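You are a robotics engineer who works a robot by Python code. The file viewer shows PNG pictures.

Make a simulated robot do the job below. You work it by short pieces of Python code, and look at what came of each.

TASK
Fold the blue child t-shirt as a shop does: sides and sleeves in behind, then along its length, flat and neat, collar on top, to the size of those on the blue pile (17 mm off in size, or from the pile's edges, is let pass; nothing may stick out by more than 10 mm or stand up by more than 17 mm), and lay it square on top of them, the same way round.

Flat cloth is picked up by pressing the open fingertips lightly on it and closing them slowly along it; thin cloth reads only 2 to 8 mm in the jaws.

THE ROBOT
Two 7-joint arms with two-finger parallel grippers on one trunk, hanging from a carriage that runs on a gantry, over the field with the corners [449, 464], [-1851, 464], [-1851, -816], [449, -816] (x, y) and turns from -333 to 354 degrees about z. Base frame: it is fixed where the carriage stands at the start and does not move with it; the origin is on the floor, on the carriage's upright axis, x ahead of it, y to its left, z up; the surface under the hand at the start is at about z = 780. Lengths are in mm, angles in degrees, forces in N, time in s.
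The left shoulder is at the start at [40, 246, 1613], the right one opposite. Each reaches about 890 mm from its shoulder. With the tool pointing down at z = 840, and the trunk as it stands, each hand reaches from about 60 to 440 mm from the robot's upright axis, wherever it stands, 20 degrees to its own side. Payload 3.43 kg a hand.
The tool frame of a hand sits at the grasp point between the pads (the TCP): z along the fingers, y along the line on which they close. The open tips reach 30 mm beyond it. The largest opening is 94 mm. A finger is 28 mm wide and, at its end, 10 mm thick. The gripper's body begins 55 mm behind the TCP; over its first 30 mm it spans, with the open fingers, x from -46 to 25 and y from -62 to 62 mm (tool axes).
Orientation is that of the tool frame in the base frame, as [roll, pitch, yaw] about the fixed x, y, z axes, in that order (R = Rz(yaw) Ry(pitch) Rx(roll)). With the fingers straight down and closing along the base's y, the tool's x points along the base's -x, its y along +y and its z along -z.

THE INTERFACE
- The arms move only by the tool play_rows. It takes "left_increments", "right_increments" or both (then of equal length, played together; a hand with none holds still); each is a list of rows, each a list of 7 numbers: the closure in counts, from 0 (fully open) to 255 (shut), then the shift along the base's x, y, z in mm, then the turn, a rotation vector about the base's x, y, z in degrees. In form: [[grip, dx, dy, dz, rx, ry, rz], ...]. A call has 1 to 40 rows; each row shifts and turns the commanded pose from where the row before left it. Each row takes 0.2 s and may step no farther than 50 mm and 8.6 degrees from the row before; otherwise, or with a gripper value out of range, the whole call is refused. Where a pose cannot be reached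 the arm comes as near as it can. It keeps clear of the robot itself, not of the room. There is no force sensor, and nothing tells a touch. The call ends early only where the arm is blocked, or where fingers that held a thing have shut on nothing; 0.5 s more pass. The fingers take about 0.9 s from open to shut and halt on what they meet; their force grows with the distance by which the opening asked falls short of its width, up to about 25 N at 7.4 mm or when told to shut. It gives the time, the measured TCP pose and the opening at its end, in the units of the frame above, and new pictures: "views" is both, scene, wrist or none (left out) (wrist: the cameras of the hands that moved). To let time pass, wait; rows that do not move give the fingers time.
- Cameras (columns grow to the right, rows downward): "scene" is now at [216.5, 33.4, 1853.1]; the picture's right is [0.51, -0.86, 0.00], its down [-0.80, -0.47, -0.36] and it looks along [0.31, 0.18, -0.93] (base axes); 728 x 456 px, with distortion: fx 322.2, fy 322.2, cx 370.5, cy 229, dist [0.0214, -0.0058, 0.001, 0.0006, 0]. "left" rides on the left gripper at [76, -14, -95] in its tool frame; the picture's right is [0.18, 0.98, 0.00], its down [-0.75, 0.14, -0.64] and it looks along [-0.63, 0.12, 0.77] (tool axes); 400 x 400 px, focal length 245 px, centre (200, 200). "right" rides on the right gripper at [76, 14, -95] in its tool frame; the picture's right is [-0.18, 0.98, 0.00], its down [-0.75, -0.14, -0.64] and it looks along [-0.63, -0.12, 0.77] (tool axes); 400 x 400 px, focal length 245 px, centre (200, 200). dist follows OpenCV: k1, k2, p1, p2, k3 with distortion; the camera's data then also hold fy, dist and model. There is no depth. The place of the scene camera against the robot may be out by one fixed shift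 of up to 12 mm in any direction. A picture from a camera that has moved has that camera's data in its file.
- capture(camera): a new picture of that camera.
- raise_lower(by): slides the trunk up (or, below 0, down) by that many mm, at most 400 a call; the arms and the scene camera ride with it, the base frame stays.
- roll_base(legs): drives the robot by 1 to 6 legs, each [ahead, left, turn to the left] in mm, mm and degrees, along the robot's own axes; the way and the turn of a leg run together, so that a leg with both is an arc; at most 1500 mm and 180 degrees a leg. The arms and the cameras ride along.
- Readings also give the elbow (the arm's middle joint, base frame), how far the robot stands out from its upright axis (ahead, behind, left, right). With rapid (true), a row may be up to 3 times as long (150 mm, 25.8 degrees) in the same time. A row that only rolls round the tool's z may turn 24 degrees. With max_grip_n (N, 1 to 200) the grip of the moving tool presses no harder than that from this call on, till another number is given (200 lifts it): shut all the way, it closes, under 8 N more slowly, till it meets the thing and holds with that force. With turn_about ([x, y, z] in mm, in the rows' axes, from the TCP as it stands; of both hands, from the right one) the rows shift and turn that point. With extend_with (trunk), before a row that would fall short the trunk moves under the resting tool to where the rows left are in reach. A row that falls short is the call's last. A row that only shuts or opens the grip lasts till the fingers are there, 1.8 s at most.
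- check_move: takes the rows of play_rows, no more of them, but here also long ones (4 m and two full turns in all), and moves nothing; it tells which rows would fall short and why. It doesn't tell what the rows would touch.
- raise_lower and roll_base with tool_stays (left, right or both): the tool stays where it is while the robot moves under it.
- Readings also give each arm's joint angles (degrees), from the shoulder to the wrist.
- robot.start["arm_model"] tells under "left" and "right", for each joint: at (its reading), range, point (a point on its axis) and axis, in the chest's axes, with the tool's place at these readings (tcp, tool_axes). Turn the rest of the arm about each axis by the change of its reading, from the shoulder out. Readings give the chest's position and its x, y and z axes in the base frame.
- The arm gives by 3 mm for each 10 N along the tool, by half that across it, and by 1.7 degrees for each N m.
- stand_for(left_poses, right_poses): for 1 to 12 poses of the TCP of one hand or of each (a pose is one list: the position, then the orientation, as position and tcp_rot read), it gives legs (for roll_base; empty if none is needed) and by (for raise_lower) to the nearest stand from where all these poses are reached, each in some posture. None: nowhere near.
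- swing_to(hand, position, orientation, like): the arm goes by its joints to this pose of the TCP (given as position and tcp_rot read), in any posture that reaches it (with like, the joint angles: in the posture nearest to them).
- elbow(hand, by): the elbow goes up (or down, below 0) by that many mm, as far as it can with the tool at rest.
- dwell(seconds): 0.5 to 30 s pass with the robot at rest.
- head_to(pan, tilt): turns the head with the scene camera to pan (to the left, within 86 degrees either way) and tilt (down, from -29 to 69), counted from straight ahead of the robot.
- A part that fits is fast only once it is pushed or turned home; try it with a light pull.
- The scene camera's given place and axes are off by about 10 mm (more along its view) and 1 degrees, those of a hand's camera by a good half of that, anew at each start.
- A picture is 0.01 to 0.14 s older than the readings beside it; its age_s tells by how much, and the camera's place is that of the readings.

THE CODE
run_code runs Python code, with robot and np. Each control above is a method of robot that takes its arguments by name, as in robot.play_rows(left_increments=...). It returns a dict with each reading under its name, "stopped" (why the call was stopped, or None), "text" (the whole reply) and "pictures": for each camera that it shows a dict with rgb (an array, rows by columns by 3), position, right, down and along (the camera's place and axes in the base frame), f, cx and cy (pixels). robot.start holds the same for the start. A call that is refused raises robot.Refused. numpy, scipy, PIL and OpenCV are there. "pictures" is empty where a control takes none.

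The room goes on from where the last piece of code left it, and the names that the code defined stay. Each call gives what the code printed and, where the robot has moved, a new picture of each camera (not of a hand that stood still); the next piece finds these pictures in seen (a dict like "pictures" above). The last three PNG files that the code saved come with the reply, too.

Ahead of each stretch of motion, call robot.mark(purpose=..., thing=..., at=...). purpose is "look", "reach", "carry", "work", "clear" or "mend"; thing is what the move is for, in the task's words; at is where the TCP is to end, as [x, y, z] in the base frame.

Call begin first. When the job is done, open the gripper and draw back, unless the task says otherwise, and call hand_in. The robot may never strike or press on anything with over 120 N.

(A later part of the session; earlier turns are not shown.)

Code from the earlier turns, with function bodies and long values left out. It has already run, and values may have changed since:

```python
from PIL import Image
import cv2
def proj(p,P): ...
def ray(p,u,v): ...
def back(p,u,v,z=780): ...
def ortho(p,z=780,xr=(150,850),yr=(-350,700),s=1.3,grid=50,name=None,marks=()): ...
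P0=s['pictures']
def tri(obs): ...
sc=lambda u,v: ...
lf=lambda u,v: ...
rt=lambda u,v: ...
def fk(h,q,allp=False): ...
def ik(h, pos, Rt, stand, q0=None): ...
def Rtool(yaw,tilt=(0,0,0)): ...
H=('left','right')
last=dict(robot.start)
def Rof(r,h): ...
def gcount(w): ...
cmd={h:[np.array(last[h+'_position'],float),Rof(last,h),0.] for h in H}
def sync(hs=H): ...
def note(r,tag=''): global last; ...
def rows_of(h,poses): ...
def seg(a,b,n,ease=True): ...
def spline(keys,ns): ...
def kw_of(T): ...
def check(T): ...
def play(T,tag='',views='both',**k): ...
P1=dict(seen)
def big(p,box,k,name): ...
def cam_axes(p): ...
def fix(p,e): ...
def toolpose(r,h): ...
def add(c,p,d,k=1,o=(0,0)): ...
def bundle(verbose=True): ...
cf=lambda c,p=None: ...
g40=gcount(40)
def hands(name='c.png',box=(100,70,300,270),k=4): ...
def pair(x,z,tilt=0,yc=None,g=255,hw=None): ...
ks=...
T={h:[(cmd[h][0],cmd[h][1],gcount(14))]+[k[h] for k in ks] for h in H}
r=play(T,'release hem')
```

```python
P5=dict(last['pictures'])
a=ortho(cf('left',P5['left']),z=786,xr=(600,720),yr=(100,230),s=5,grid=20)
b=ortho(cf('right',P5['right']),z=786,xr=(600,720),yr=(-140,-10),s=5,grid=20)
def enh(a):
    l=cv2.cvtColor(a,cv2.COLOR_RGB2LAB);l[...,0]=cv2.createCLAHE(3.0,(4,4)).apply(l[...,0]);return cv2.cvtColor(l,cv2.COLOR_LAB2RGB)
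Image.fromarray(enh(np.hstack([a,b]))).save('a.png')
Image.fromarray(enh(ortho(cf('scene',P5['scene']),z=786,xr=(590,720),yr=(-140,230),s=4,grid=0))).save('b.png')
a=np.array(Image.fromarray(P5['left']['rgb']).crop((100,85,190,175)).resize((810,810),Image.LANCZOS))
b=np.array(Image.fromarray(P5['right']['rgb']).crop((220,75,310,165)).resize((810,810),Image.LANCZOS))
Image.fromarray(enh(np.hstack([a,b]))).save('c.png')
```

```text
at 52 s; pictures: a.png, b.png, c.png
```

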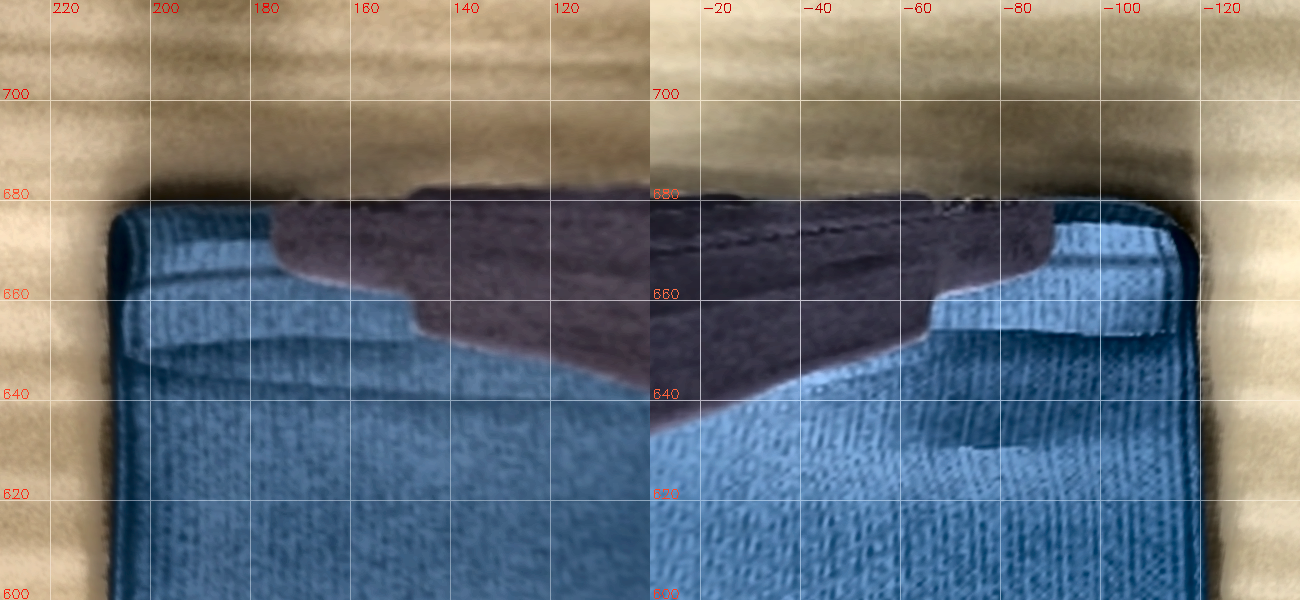

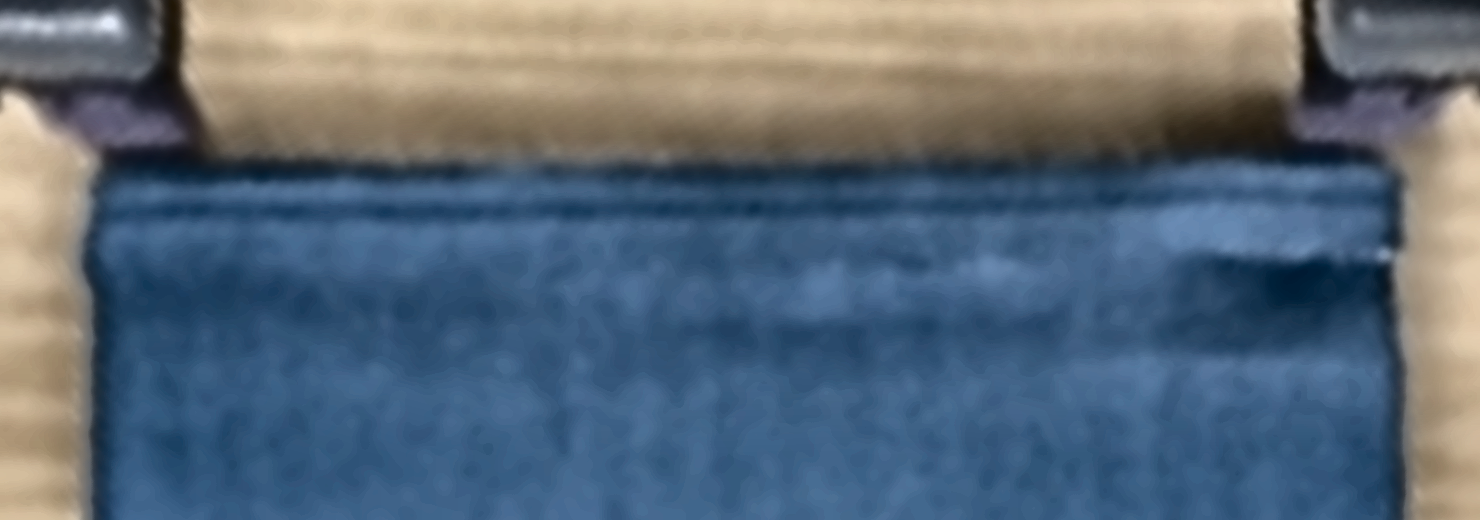

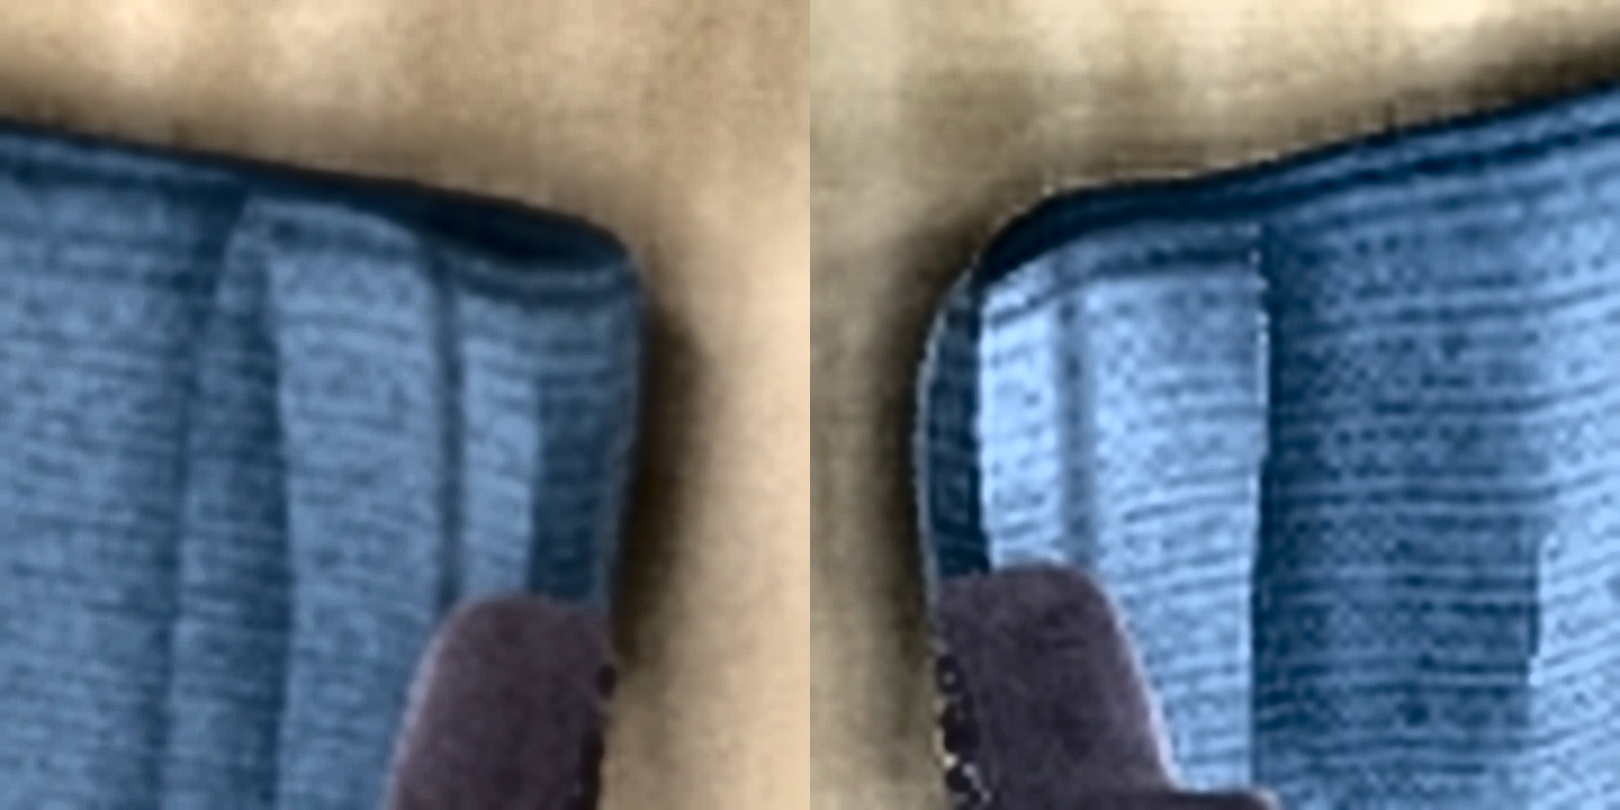

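```python
for c,p,uv in (('right',P0['right'],(0,372/2.5)),('right',P0['right'],(340/2.5,308/2.5)),('scene',P5['scene'],(504,352)),('scene',P5['scene'],(600,408))): print('wall foot',back(cf(c,p),*uv,0).round(0))
ks=[pair(672,845,g=gcount(74),hw=115),pair(660,826,g=gcount(76),hw=108),pair(660,814.8,g=gcount(76),hw=108)]
T={h:spline([tuple(cmd[h])]+[k[h] for k in ks],[3,2,2]) for h in H}
check(T)
robot.mark(purpose='mend',thing='turned-over hem of the blue t-shirt',at=[660.,153.,815.])
r=play(T,'behind lip')
hands(box=(60,70,340,270),k=3)
```

```text
wall foot [  830. -1318.     0.]
wall foot [ 828. -554.    0.]
wall foot [ 792. -511.    0.]
wall foot [ 795. -973.    0.]
left_increments 7 max step 17.8 0.0
right_increments 7 max step 17.8 0.0
every row is in reach
behind lip t 53.6 stopped None base [233.0, 2.1, -0.2] chest [230.3, -0.5, 1451.8]
   left [659.8, 153.0, 814.8] [-180.0, -0.1, 90.3] w 77.0 q [58.3, 20.3, -111.8, 66.9, -48.5, -15.3, 47.3] cmd [660.  153.  814.8]
   right [659.6, -62.7, 814.5] [180.0, 0.1, -89.8] w 74.4 q [59.0, 5.8, -115.7, 57.8, -50.0, -12.1, 54.4] cmd [660.  -63.  814.8]
at 54 s; pictures: scene, right, left, c.png
```

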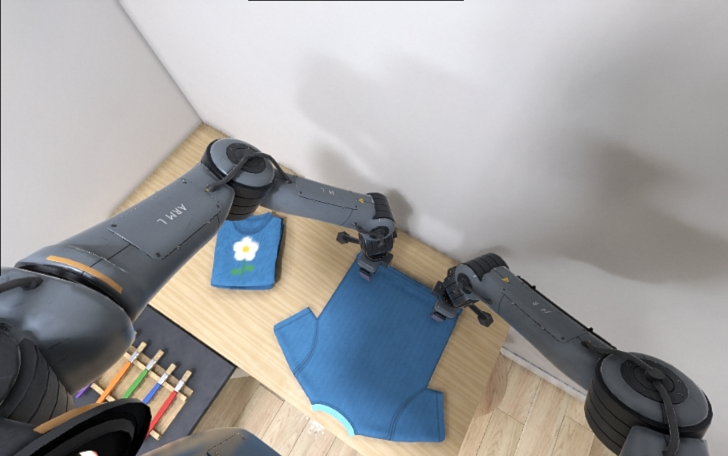

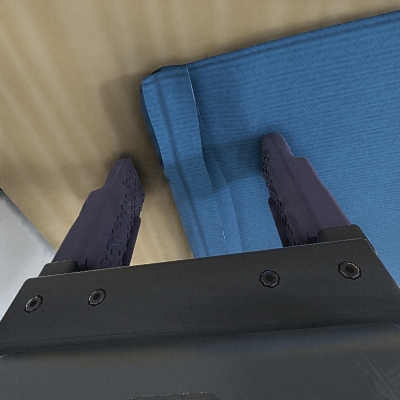

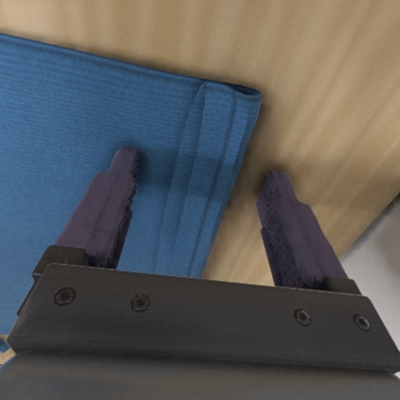

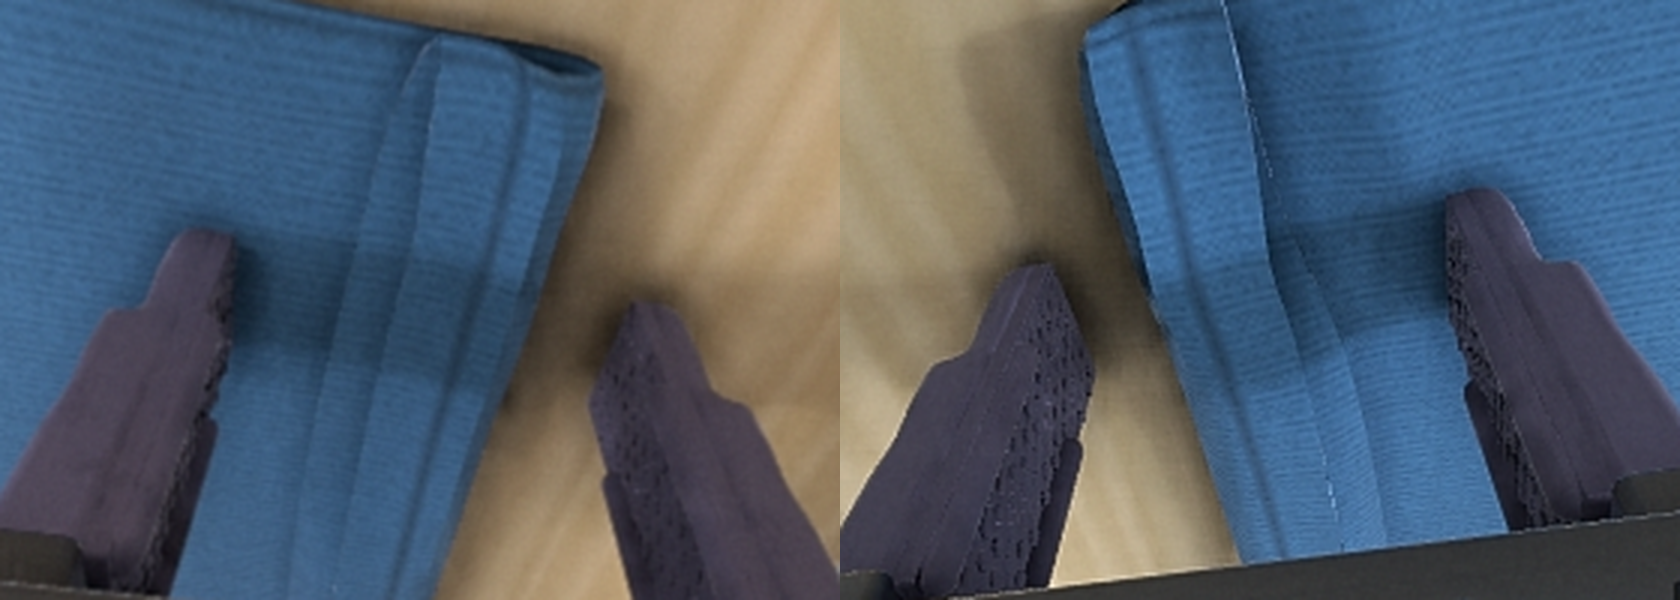

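```python
ks=[pair(668,814.5,g=gcount(76),hw=108),pair(678,814.5,g=gcount(76),hw=108),pair(688,814.5,g=gcount(76),hw=108),pair(697,814.5,g=gcount(70),hw=108),pair(704,814.5,g=gcount(62),hw=108),pair(710,814.5,g=gcount(54),hw=108),pair(714,814.5,g=gcount(46),hw=108),pair(717,814.5,g=gcount(38),hw=108)]
T={h:[k[h] for k in ks] for h in H}
check(T)
robot.mark(purpose='mend',thing='turned-over hem of the blue t-shirt',at=[717.,153.,815.])
r=play(T,'stroke')
hands(box=(60,50,340,270),k=3)
ortho(cf('scene',r['pictures']['scene']),z=782,xr=(200,820),yr=(-270,350),s=1.6,name='a.png');
```

```text
left_increments 8 max step 10.0 0.0
right_increments 8 max step 10.0 0.0
every row is in reach
stroke t 55.6 stopped None base [233.0, 2.1, -0.2] chest [230.3, -0.3, 1451.9]
   left [716.6, 153.2, 814.9] [-179.6, 0.0, 90.2] w 37.8 q [58.8, 13.2, -111.0, 50.0, -49.9, -6.6, 40.7] cmd [717.  153.  814.5]
   right [716.9, -62.4, 814.4] [179.8, -0.1, -89.8] w 38.4 q [58.2, -2.8, -116.4, 36.6, -50.9, -1.5, 45.9] cmd [717.  -63.  814.5]
at 56 s; pictures: scene, right, left, c.png, a.png
```

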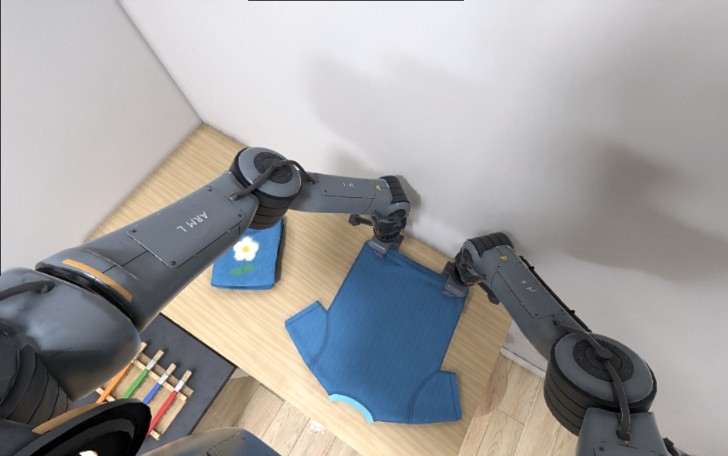

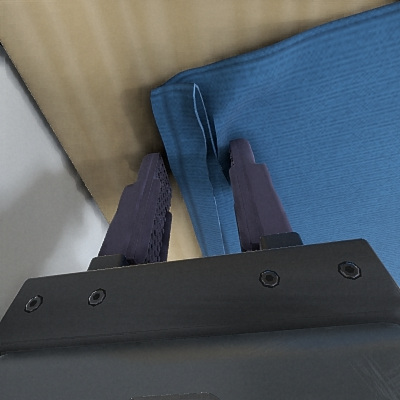

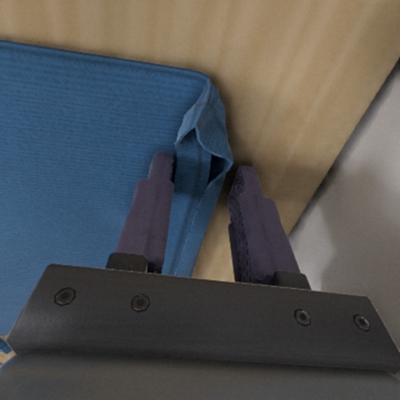

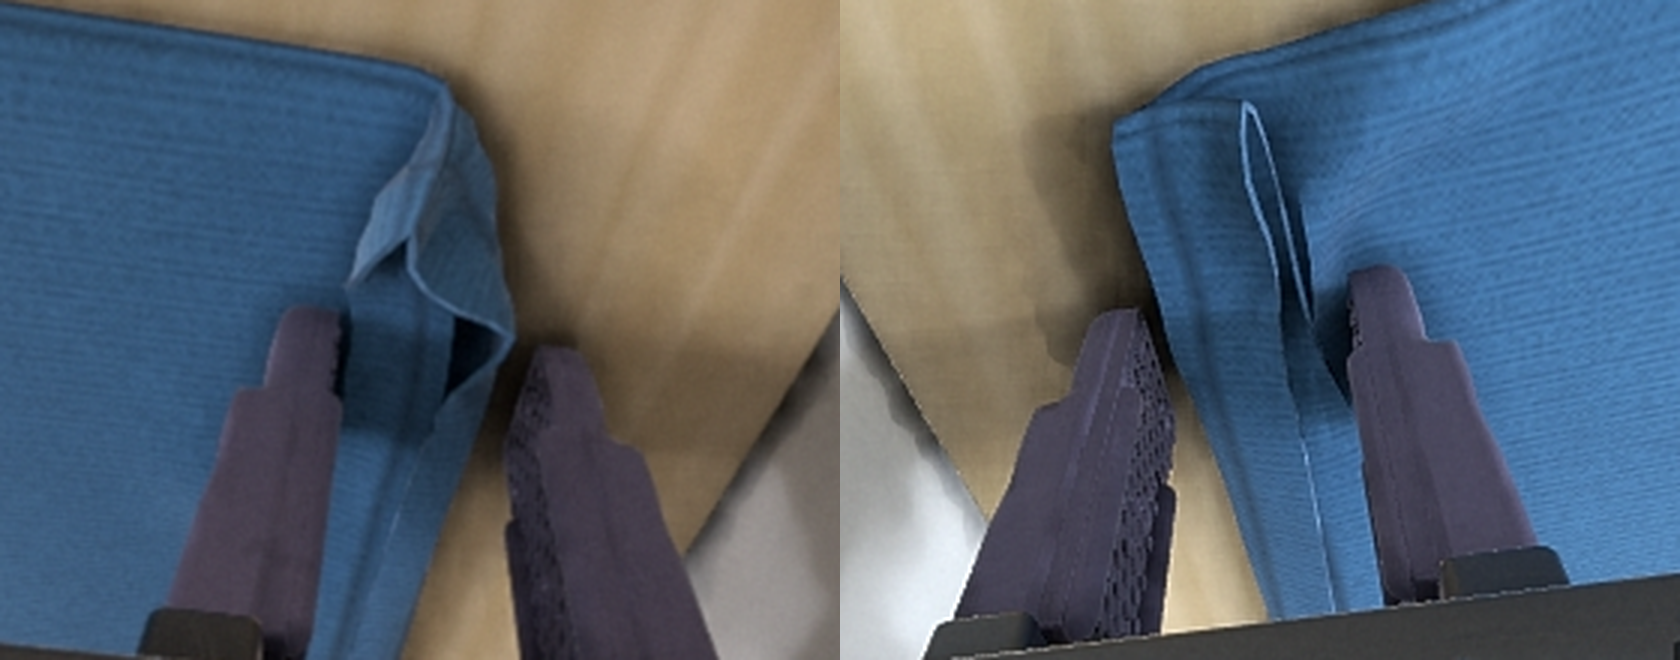

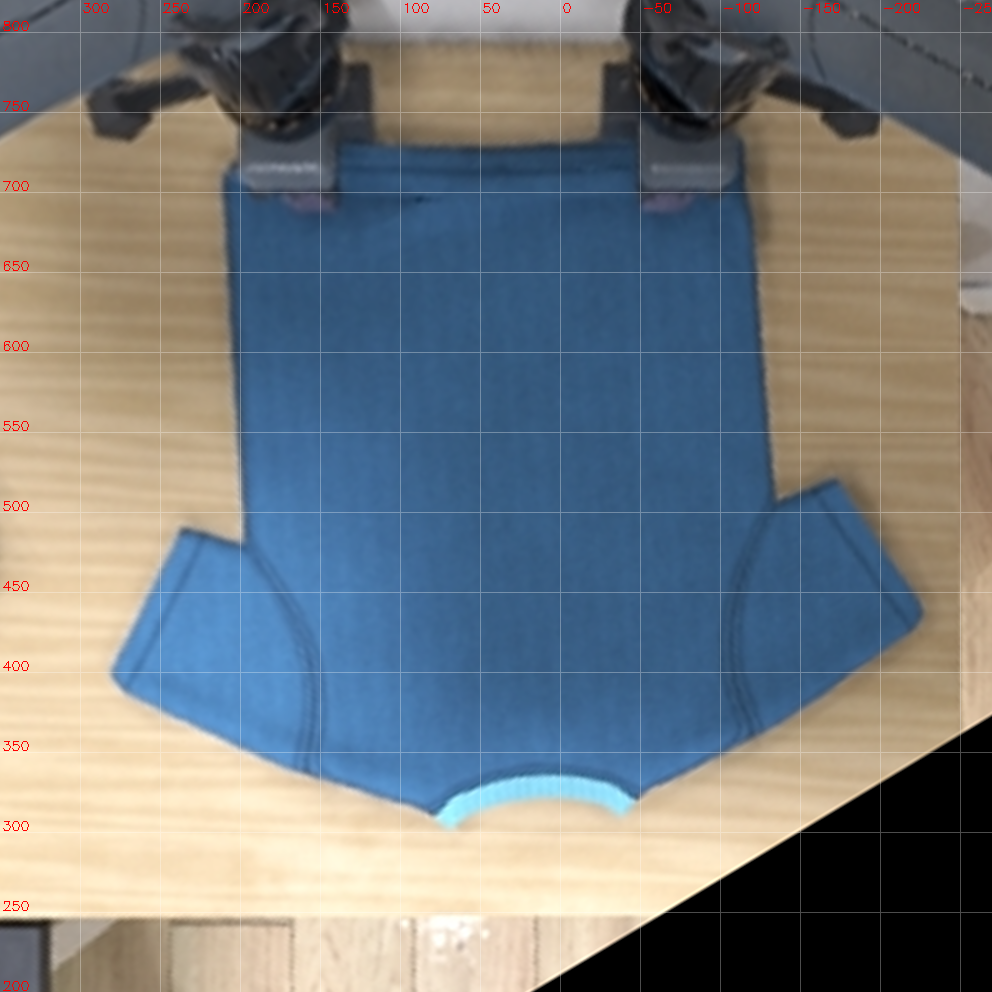

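```python
def tp(tip,Rm,g):
    return (np.array(tip,float)-30*Rm[:,2],Rm,g)
RS={'left':Rtool(92,(0,-2.5,0)),'right':Rtool(-88,(0,-2.5,0))}
print(RS['left'][:,2])
st={'left':np.array([670,160.]),'right':np.array([680,-62.])}
T={}
for h in H:
    c=cmd[h]
    T[h]=spline([tuple(c),(c[0]+[-6,0,28],c[1],c[2]),tp(np.r_[st[h]+[4,0],808],RS[h],gcount(6)),tp(np.r_[st[h],790],RS[h],gcount(6)),tp(np.r_[st[h],780.3],RS[h],gcount(6))],[2,3,2,2])
check(T)
robot.mark(purpose='mend',thing='turned-over hem of the blue t-shirt',at=[669.,160.,812.])
r=play(T,'pin')
hands(box=(60,50,340,270),k=3)
```

```text
[ 4.36193874e-02  3.46944695e-18 -9.99048222e-01]
left_increments 9 max step 19.1 1.1
right_increments 9 max step 19.2 1.1
every row is in reach
pin t 58.7 stopped None base [233.1, 2.1, -0.2] chest [230.8, -0.4, 1453.5]
   left [669.9, 160.1, 812.5] [177.8, 0.2, 91.9] w 5.4 q [57.8, 21.1, -111.7, 66.3, -46.1, -16.4, 47.2] cmd [668.7 160.  810.3]
   right [680.2, -60.9, 812.6] [-177.4, 0.3, -88.0] w 5.4 q [58.8, 4.4, -116.3, 54.1, -47.7, -11.9, 50.9] cmd [678.7 -62.  810.3]
at 59 s; pictures: scene, right, left, c.png
```

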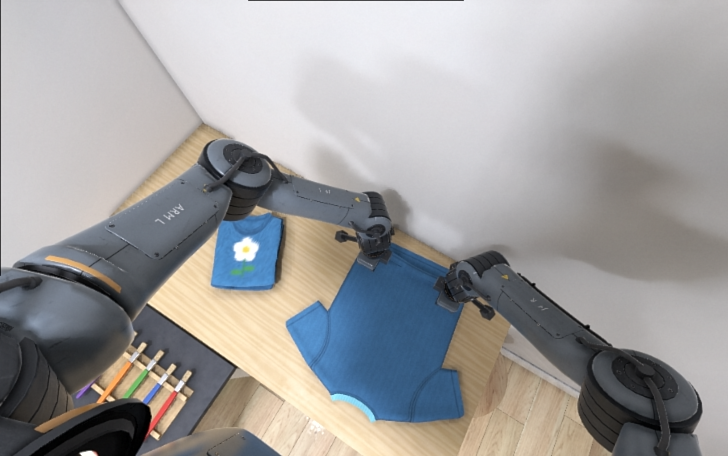

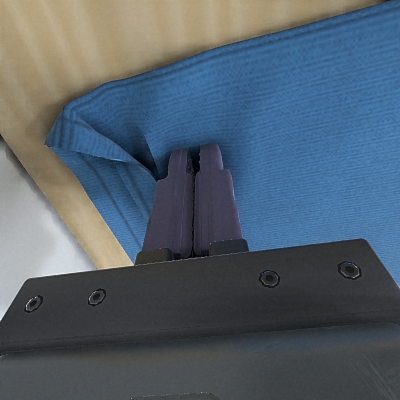

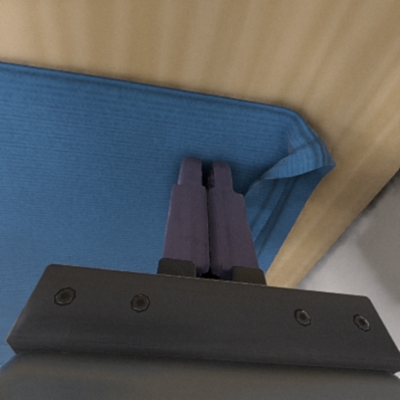

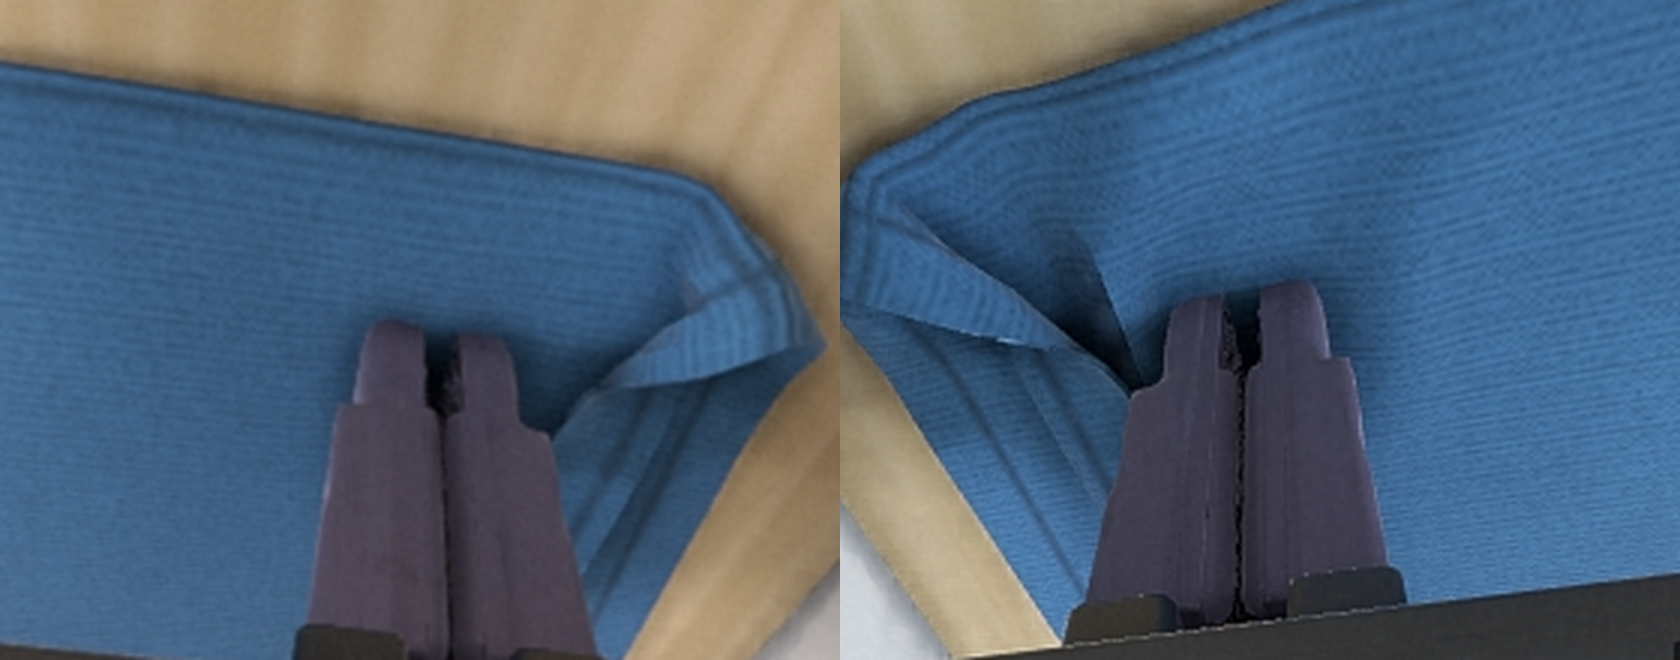

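```python
def spread(h,w0,ws,d):
    # near finger stays; d = unit direction (along closing axis) in which the other finger travels
    c=cmd[h];out=[];prev=w0
    for w in list(ws)+[ws[-1]]:
        out.append((c[0]+d*(prev-w0)/2,c[1],gcount(w)));prev=w
    return out
def ydir(h,v):
    y=cmd[h][1][:,1];return y*np.sign(y@np.array(v,float))
T={h:spread(h,6,[15,24,33,42,51,60,69,76],ydir(h,[1,0,0])) for h in H}
check(T)
robot.mark(purpose='mend',thing='turned-over hem of the blue t-shirt',at=[704.,161.,813.])
r=play(T,'spread')
hands(box=(60,50,340,270),k=3)
ortho(cf('scene',r['pictures']['scene']),z=782,xr=(200,820),yr=(-270,350),s=1.6,name='a.png');
```

```text
left_increments 9 max step 4.5 0.0
right_increments 9 max step 4.5 0.0
every row is in reach
spread t 62.0 stopped None base [233.1, 2.1, -0.2] chest [230.6, -0.3, 1453.5]
   left [703.7, 161.3, 813.7] [178.1, 0.0, 91.8] w 75.5 q [58.3, 17.3, -110.9, 57.2, -47.3, -11.6, 43.7] cmd [703.6 161.2 811.8]
   right [713.3, -59.8, 813.7] [-178.0, 0.1, -88.0] w 75.8 q [58.4, -0.8, -116.2, 41.5, -48.8, -5.5, 46.0] cmd [713.6 -60.8 811.8]
at 62 s; pictures: scene, right, left, c.png, a.png
```

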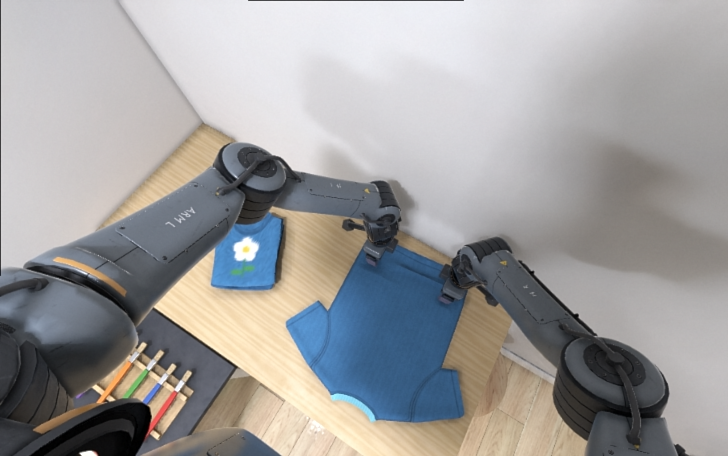

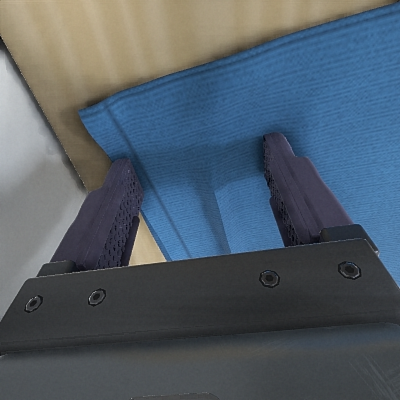

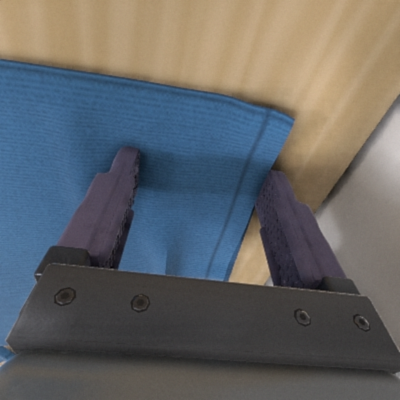

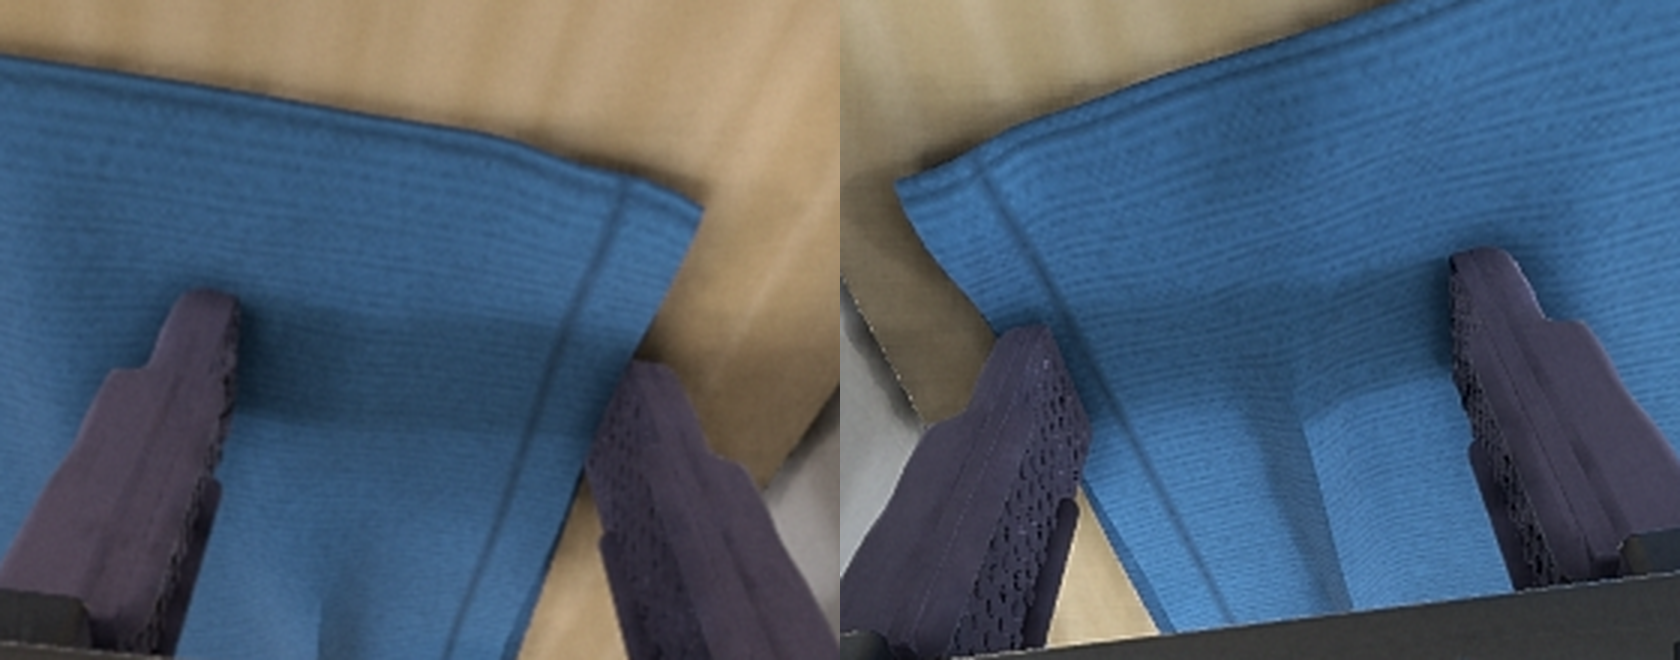

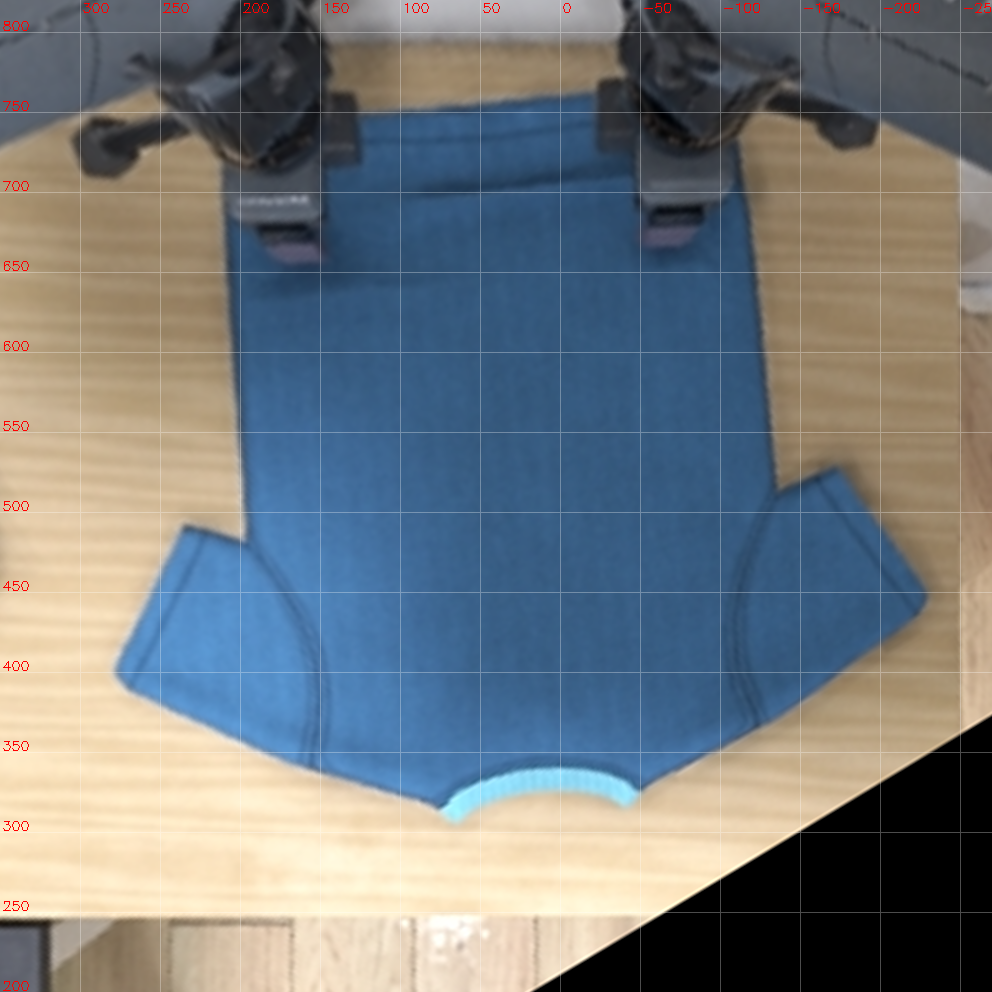

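```python
c0=np.array([496,30.5]);c1=np.array([452,35.]);th=np.radians(-5.5);R2=np.array([[np.cos(th),-np.sin(th)],[np.sin(th),np.cos(th)]])
A={'left':np.array([372,115.]),'right':np.array([390,-82.])}
B={h:c1+R2@(A[h]-c0) for h in H};print(B)
T={}
for h,y in (('left',90),('right',-90)):
    c=cmd[h];Ra=Rtool(y+5.5);Rb=Rtool(y)
    T[h]=spline([tuple(c),(c[0]+[-8,0,30],c[1],c[2]),(np.r_[(c[0][:2]+A[h])/2,865],Ra,g40),(np.r_[A[h]+[10,0],838],Ra,g40),(np.r_[A[h],817],Ra,g40),(np.r_[A[h],810.8],Ra,g40)],[2,4,5,2,2])
    T[h]+=seg(T[h][-1],(np.r_[B[h],810.8],Rb,g40),7)
    T[h]+=[T[h][-1]]+seg(T[h][-1],(np.r_[B[h],860],Rb,g40),3)
check(T)
robot.mark(purpose='mend',thing='slide the blue t-shirt back from the wall',at=[float(B['left'][0]),float(B['left'][1]),812.])
r=play(T,'slide back')
ortho(cf('scene',r['pictures']['scene']),z=782,xr=(200,820),yr=(-270,350),s=1.6,name='a.png');
```

```text
{'left': array([336.66983749, 130.99585207]), 'right': array([335.70535581, -66.82242255])}
left_increments 26 max step 50.8 1.1
right_increments 26 max step 49.1 1.1
every row is in reach
Traceback (most recent call last):
  File "code27", line 12, in <module>
    r=play(T,'slide back')
  File "code4", line 42, in play
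    r=robot.play_rows(views=views,**kw_of(T),**k)
Refused: row 5 steps farther than a row can; nothing moved
at 62 s; pictures: scene
```

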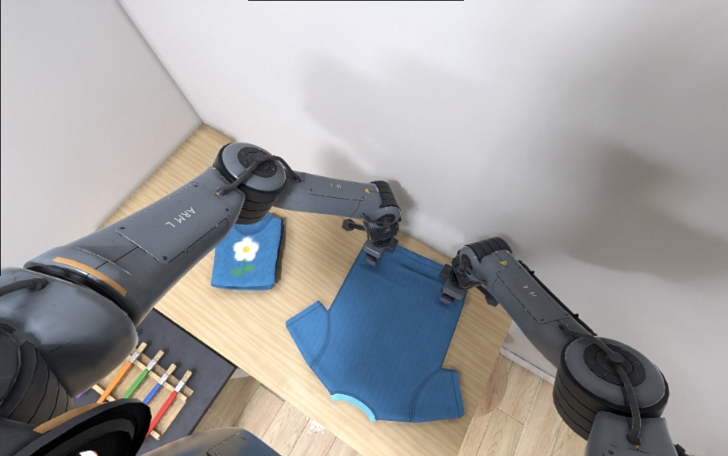

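```python
T={}
for h,y in (('left',90),('right',-90)):
    c=cmd[h];Ra=Rtool(y+5.5);Rb=Rtool(y)
    T[h]=spline([tuple(c),(c[0]+[-3,0,28],c[1],c[2]),(np.r_[(c[0][:2]+A[h])/2,865],Ra,g40),(np.r_[A[h]+[10,0],838],Ra,g40),(np.r_[A[h],817],Ra,g40),(np.r_[A[h],810.8],Ra,g40)],[2,5,5,2,2])
    T[h]+=seg(T[h][-1],(np.r_[B[h],810.8],Rb,g40),7)
    T[h]+=[T[h][-1]]+seg(T[h][-1],(np.r_[B[h],865],Rb,g40),3)
check(T)
r=play(T,'slide back')
ortho(cf('scene',r['pictures']['scene']),z=782,xr=(200,820),yr=(-270,350),s=1.6,name='a.png');
```

```text
left_increments 27 max step 42.7 1.0
right_increments 27 max step 41.3 1.0
every row is in reach
slide back t 67.9 stopped None base [233.0, 2.1, -0.2] chest [230.3, -0.5, 1453.0]
   left [336.9, 130.9, 865.3] [-180.0, -0.1, 90.1] w 39.5 q [42.3, 31.8, -118.6, 114.8, -50.2, -58.2, 72.2] cmd [336.7 131.  865. ]
   right [336.2, -66.6, 865.0] [180.0, -0.1, -89.9] w 40.0 q [44.0, 16.3, -119.3, 108.3, -61.9, -54.8, 89.4] cmd [335.7 -66.8 865. ]
at 68 s; pictures: scene, right, left, a.png
```

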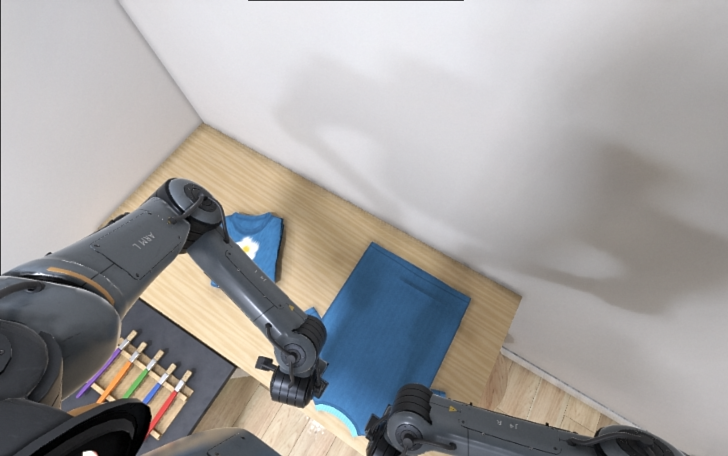

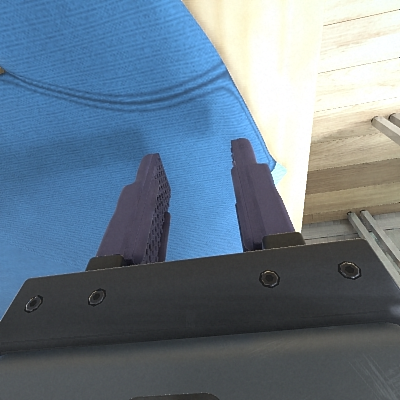

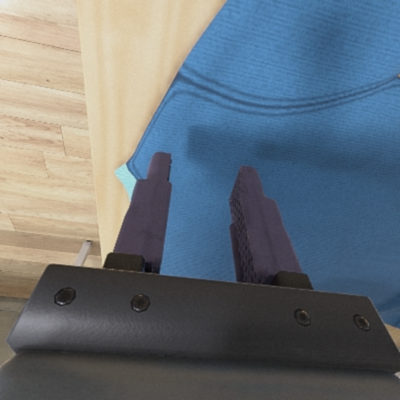

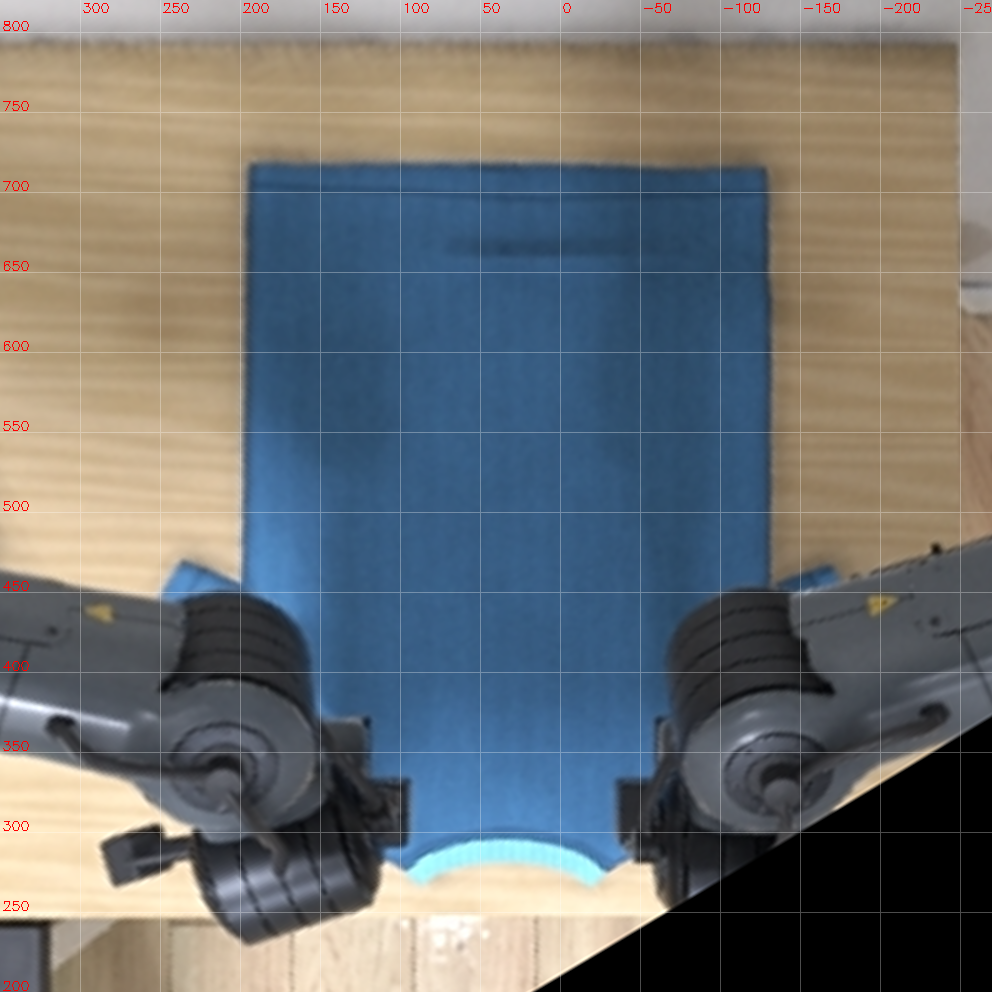

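```python
P6=dict(last['pictures'])
add('scene',P5['scene'],dict(p_fl=(246.3,249.3)))
big(P5['scene'],(200,200,300,300),10,'b.png')
e=np.array([np.cos(np.radians(31)),np.sin(np.radians(31))])
def ortho2(p,c,ang,z,ur=(-150,150),vr=(-130,130),s=3,grid=20,name=None):
    a=np.radians(ang);eu=np.array([np.cos(a),np.sin(a)]);ev=np.array([-eu[1],eu[0]])
    W=int((vr[1]-vr[0])*s);Hh=int((ur[1]-ur[0])*s)
    vv,uu=np.meshgrid(vr[1]-np.arange(W)/s,ur[1]-np.arange(Hh)/s)
    xy=np.array(c)+uu[...,None]*eu+vv[...,None]*ev
    uv=proj(p,np.concatenate([xy,np.full(uu.shape+(1,),z)],-1)).astype(np.float32)
    o=cv2.remap(np.ascontiguousarray(p['rgb']),uv[...,0]-0.5,uv[...,1]-0.5,cv2.INTER_CUBIC)
    if grid:
        g=o.copy()
        us=range(int(np.ceil(ur[0]/grid)*grid),int(ur[1]),grid);vs=range(int(np.ceil(vr[0]/grid)*grid),int(vr[1]),grid)
        for x in us: r=int(round((ur[1]-x)*s));cv2.line(g,(0,r),(W,r),(255,255,255),1)
        for y in vs: cc=int(round((vr[1]-y)*s));cv2.line(g,(cc,0),(cc,Hh),(255,255,255),1)
        o=cv2.addWeighted(o,0.7,g,0.3,0)
        for x in us: cv2.putText(o,str(x),(2,int(round((ur[1]-x)*s))-2),0,0.45,(255,0,0),1)
        for y in vs: cv2.putText(o,str(y),(int(round((vr[1]-y)*s))+2,12),0,0.45,(255,0,0),1)
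    if name: Image.fromarray(o).save(name)
    return o
print(tri([(cf('scene',P5['scene']),246.3,249.3),(cf('left',P0['left']),328,129.2),(cf('scene',P1['scene']),265+477/12,170+478/12)]))
PC=np.array([508.6,493.4])
Image.fromarray(np.hstack([ortho2(cf('scene',P5['scene']),PC,31,800,vr=(-115,115)),ortho2(cf('left',P0['left']),PC,31,800,vr=(-115,115))])).save('a.png')
for nm,(Lp,Rp) in dict(rightfold=([(381,-195,812),(381,-55,950),(381,80,820)],[(695,-110,812),(695,-20,820)]),leftfold=([(381,265,812),(381,120,950),(381,-10,820)],[(695,175,812),(695,85,820)])).items():
    print(nm,robot.stand_for(left_poses=[list(p)+[180,0,180] for p in Lp],right_poses=[list(p)+[180,0,180] for p in Rp])['text'])
print('mirror',robot.stand_for(right_poses=[list(p)+[180,0,180] for p in [(381,265,812),(381,120,950),(381,-10,820)]],left_poses=[list(p)+[180,0,180] for p in [(695,175,812),(695,85,820)]])['text'])
print(last['left_elbow'],last['right_elbow'],last['stands out'])
```

```text
(array([505.17534788, 488.28083091, 808.20169197]), [1.0111050629604634, 1.2969863079386368, 0.7550770311426901])
rightfold legs: [[150.0, 0.0, 0.0]]
by: -100.0
leftfold legs: [[150.0, 75.0, 0.0]]
by: -100.0
mirror legs: [[150.0, 75.0, 0.0]]
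by: -100.0
[464.0, 400.0, 1219.0] [489.0, -317.0, 1203.0] [340.0, 90.0, 480.0, 390.0]
at 68 s; pictures: scene, b.png, a.png
```

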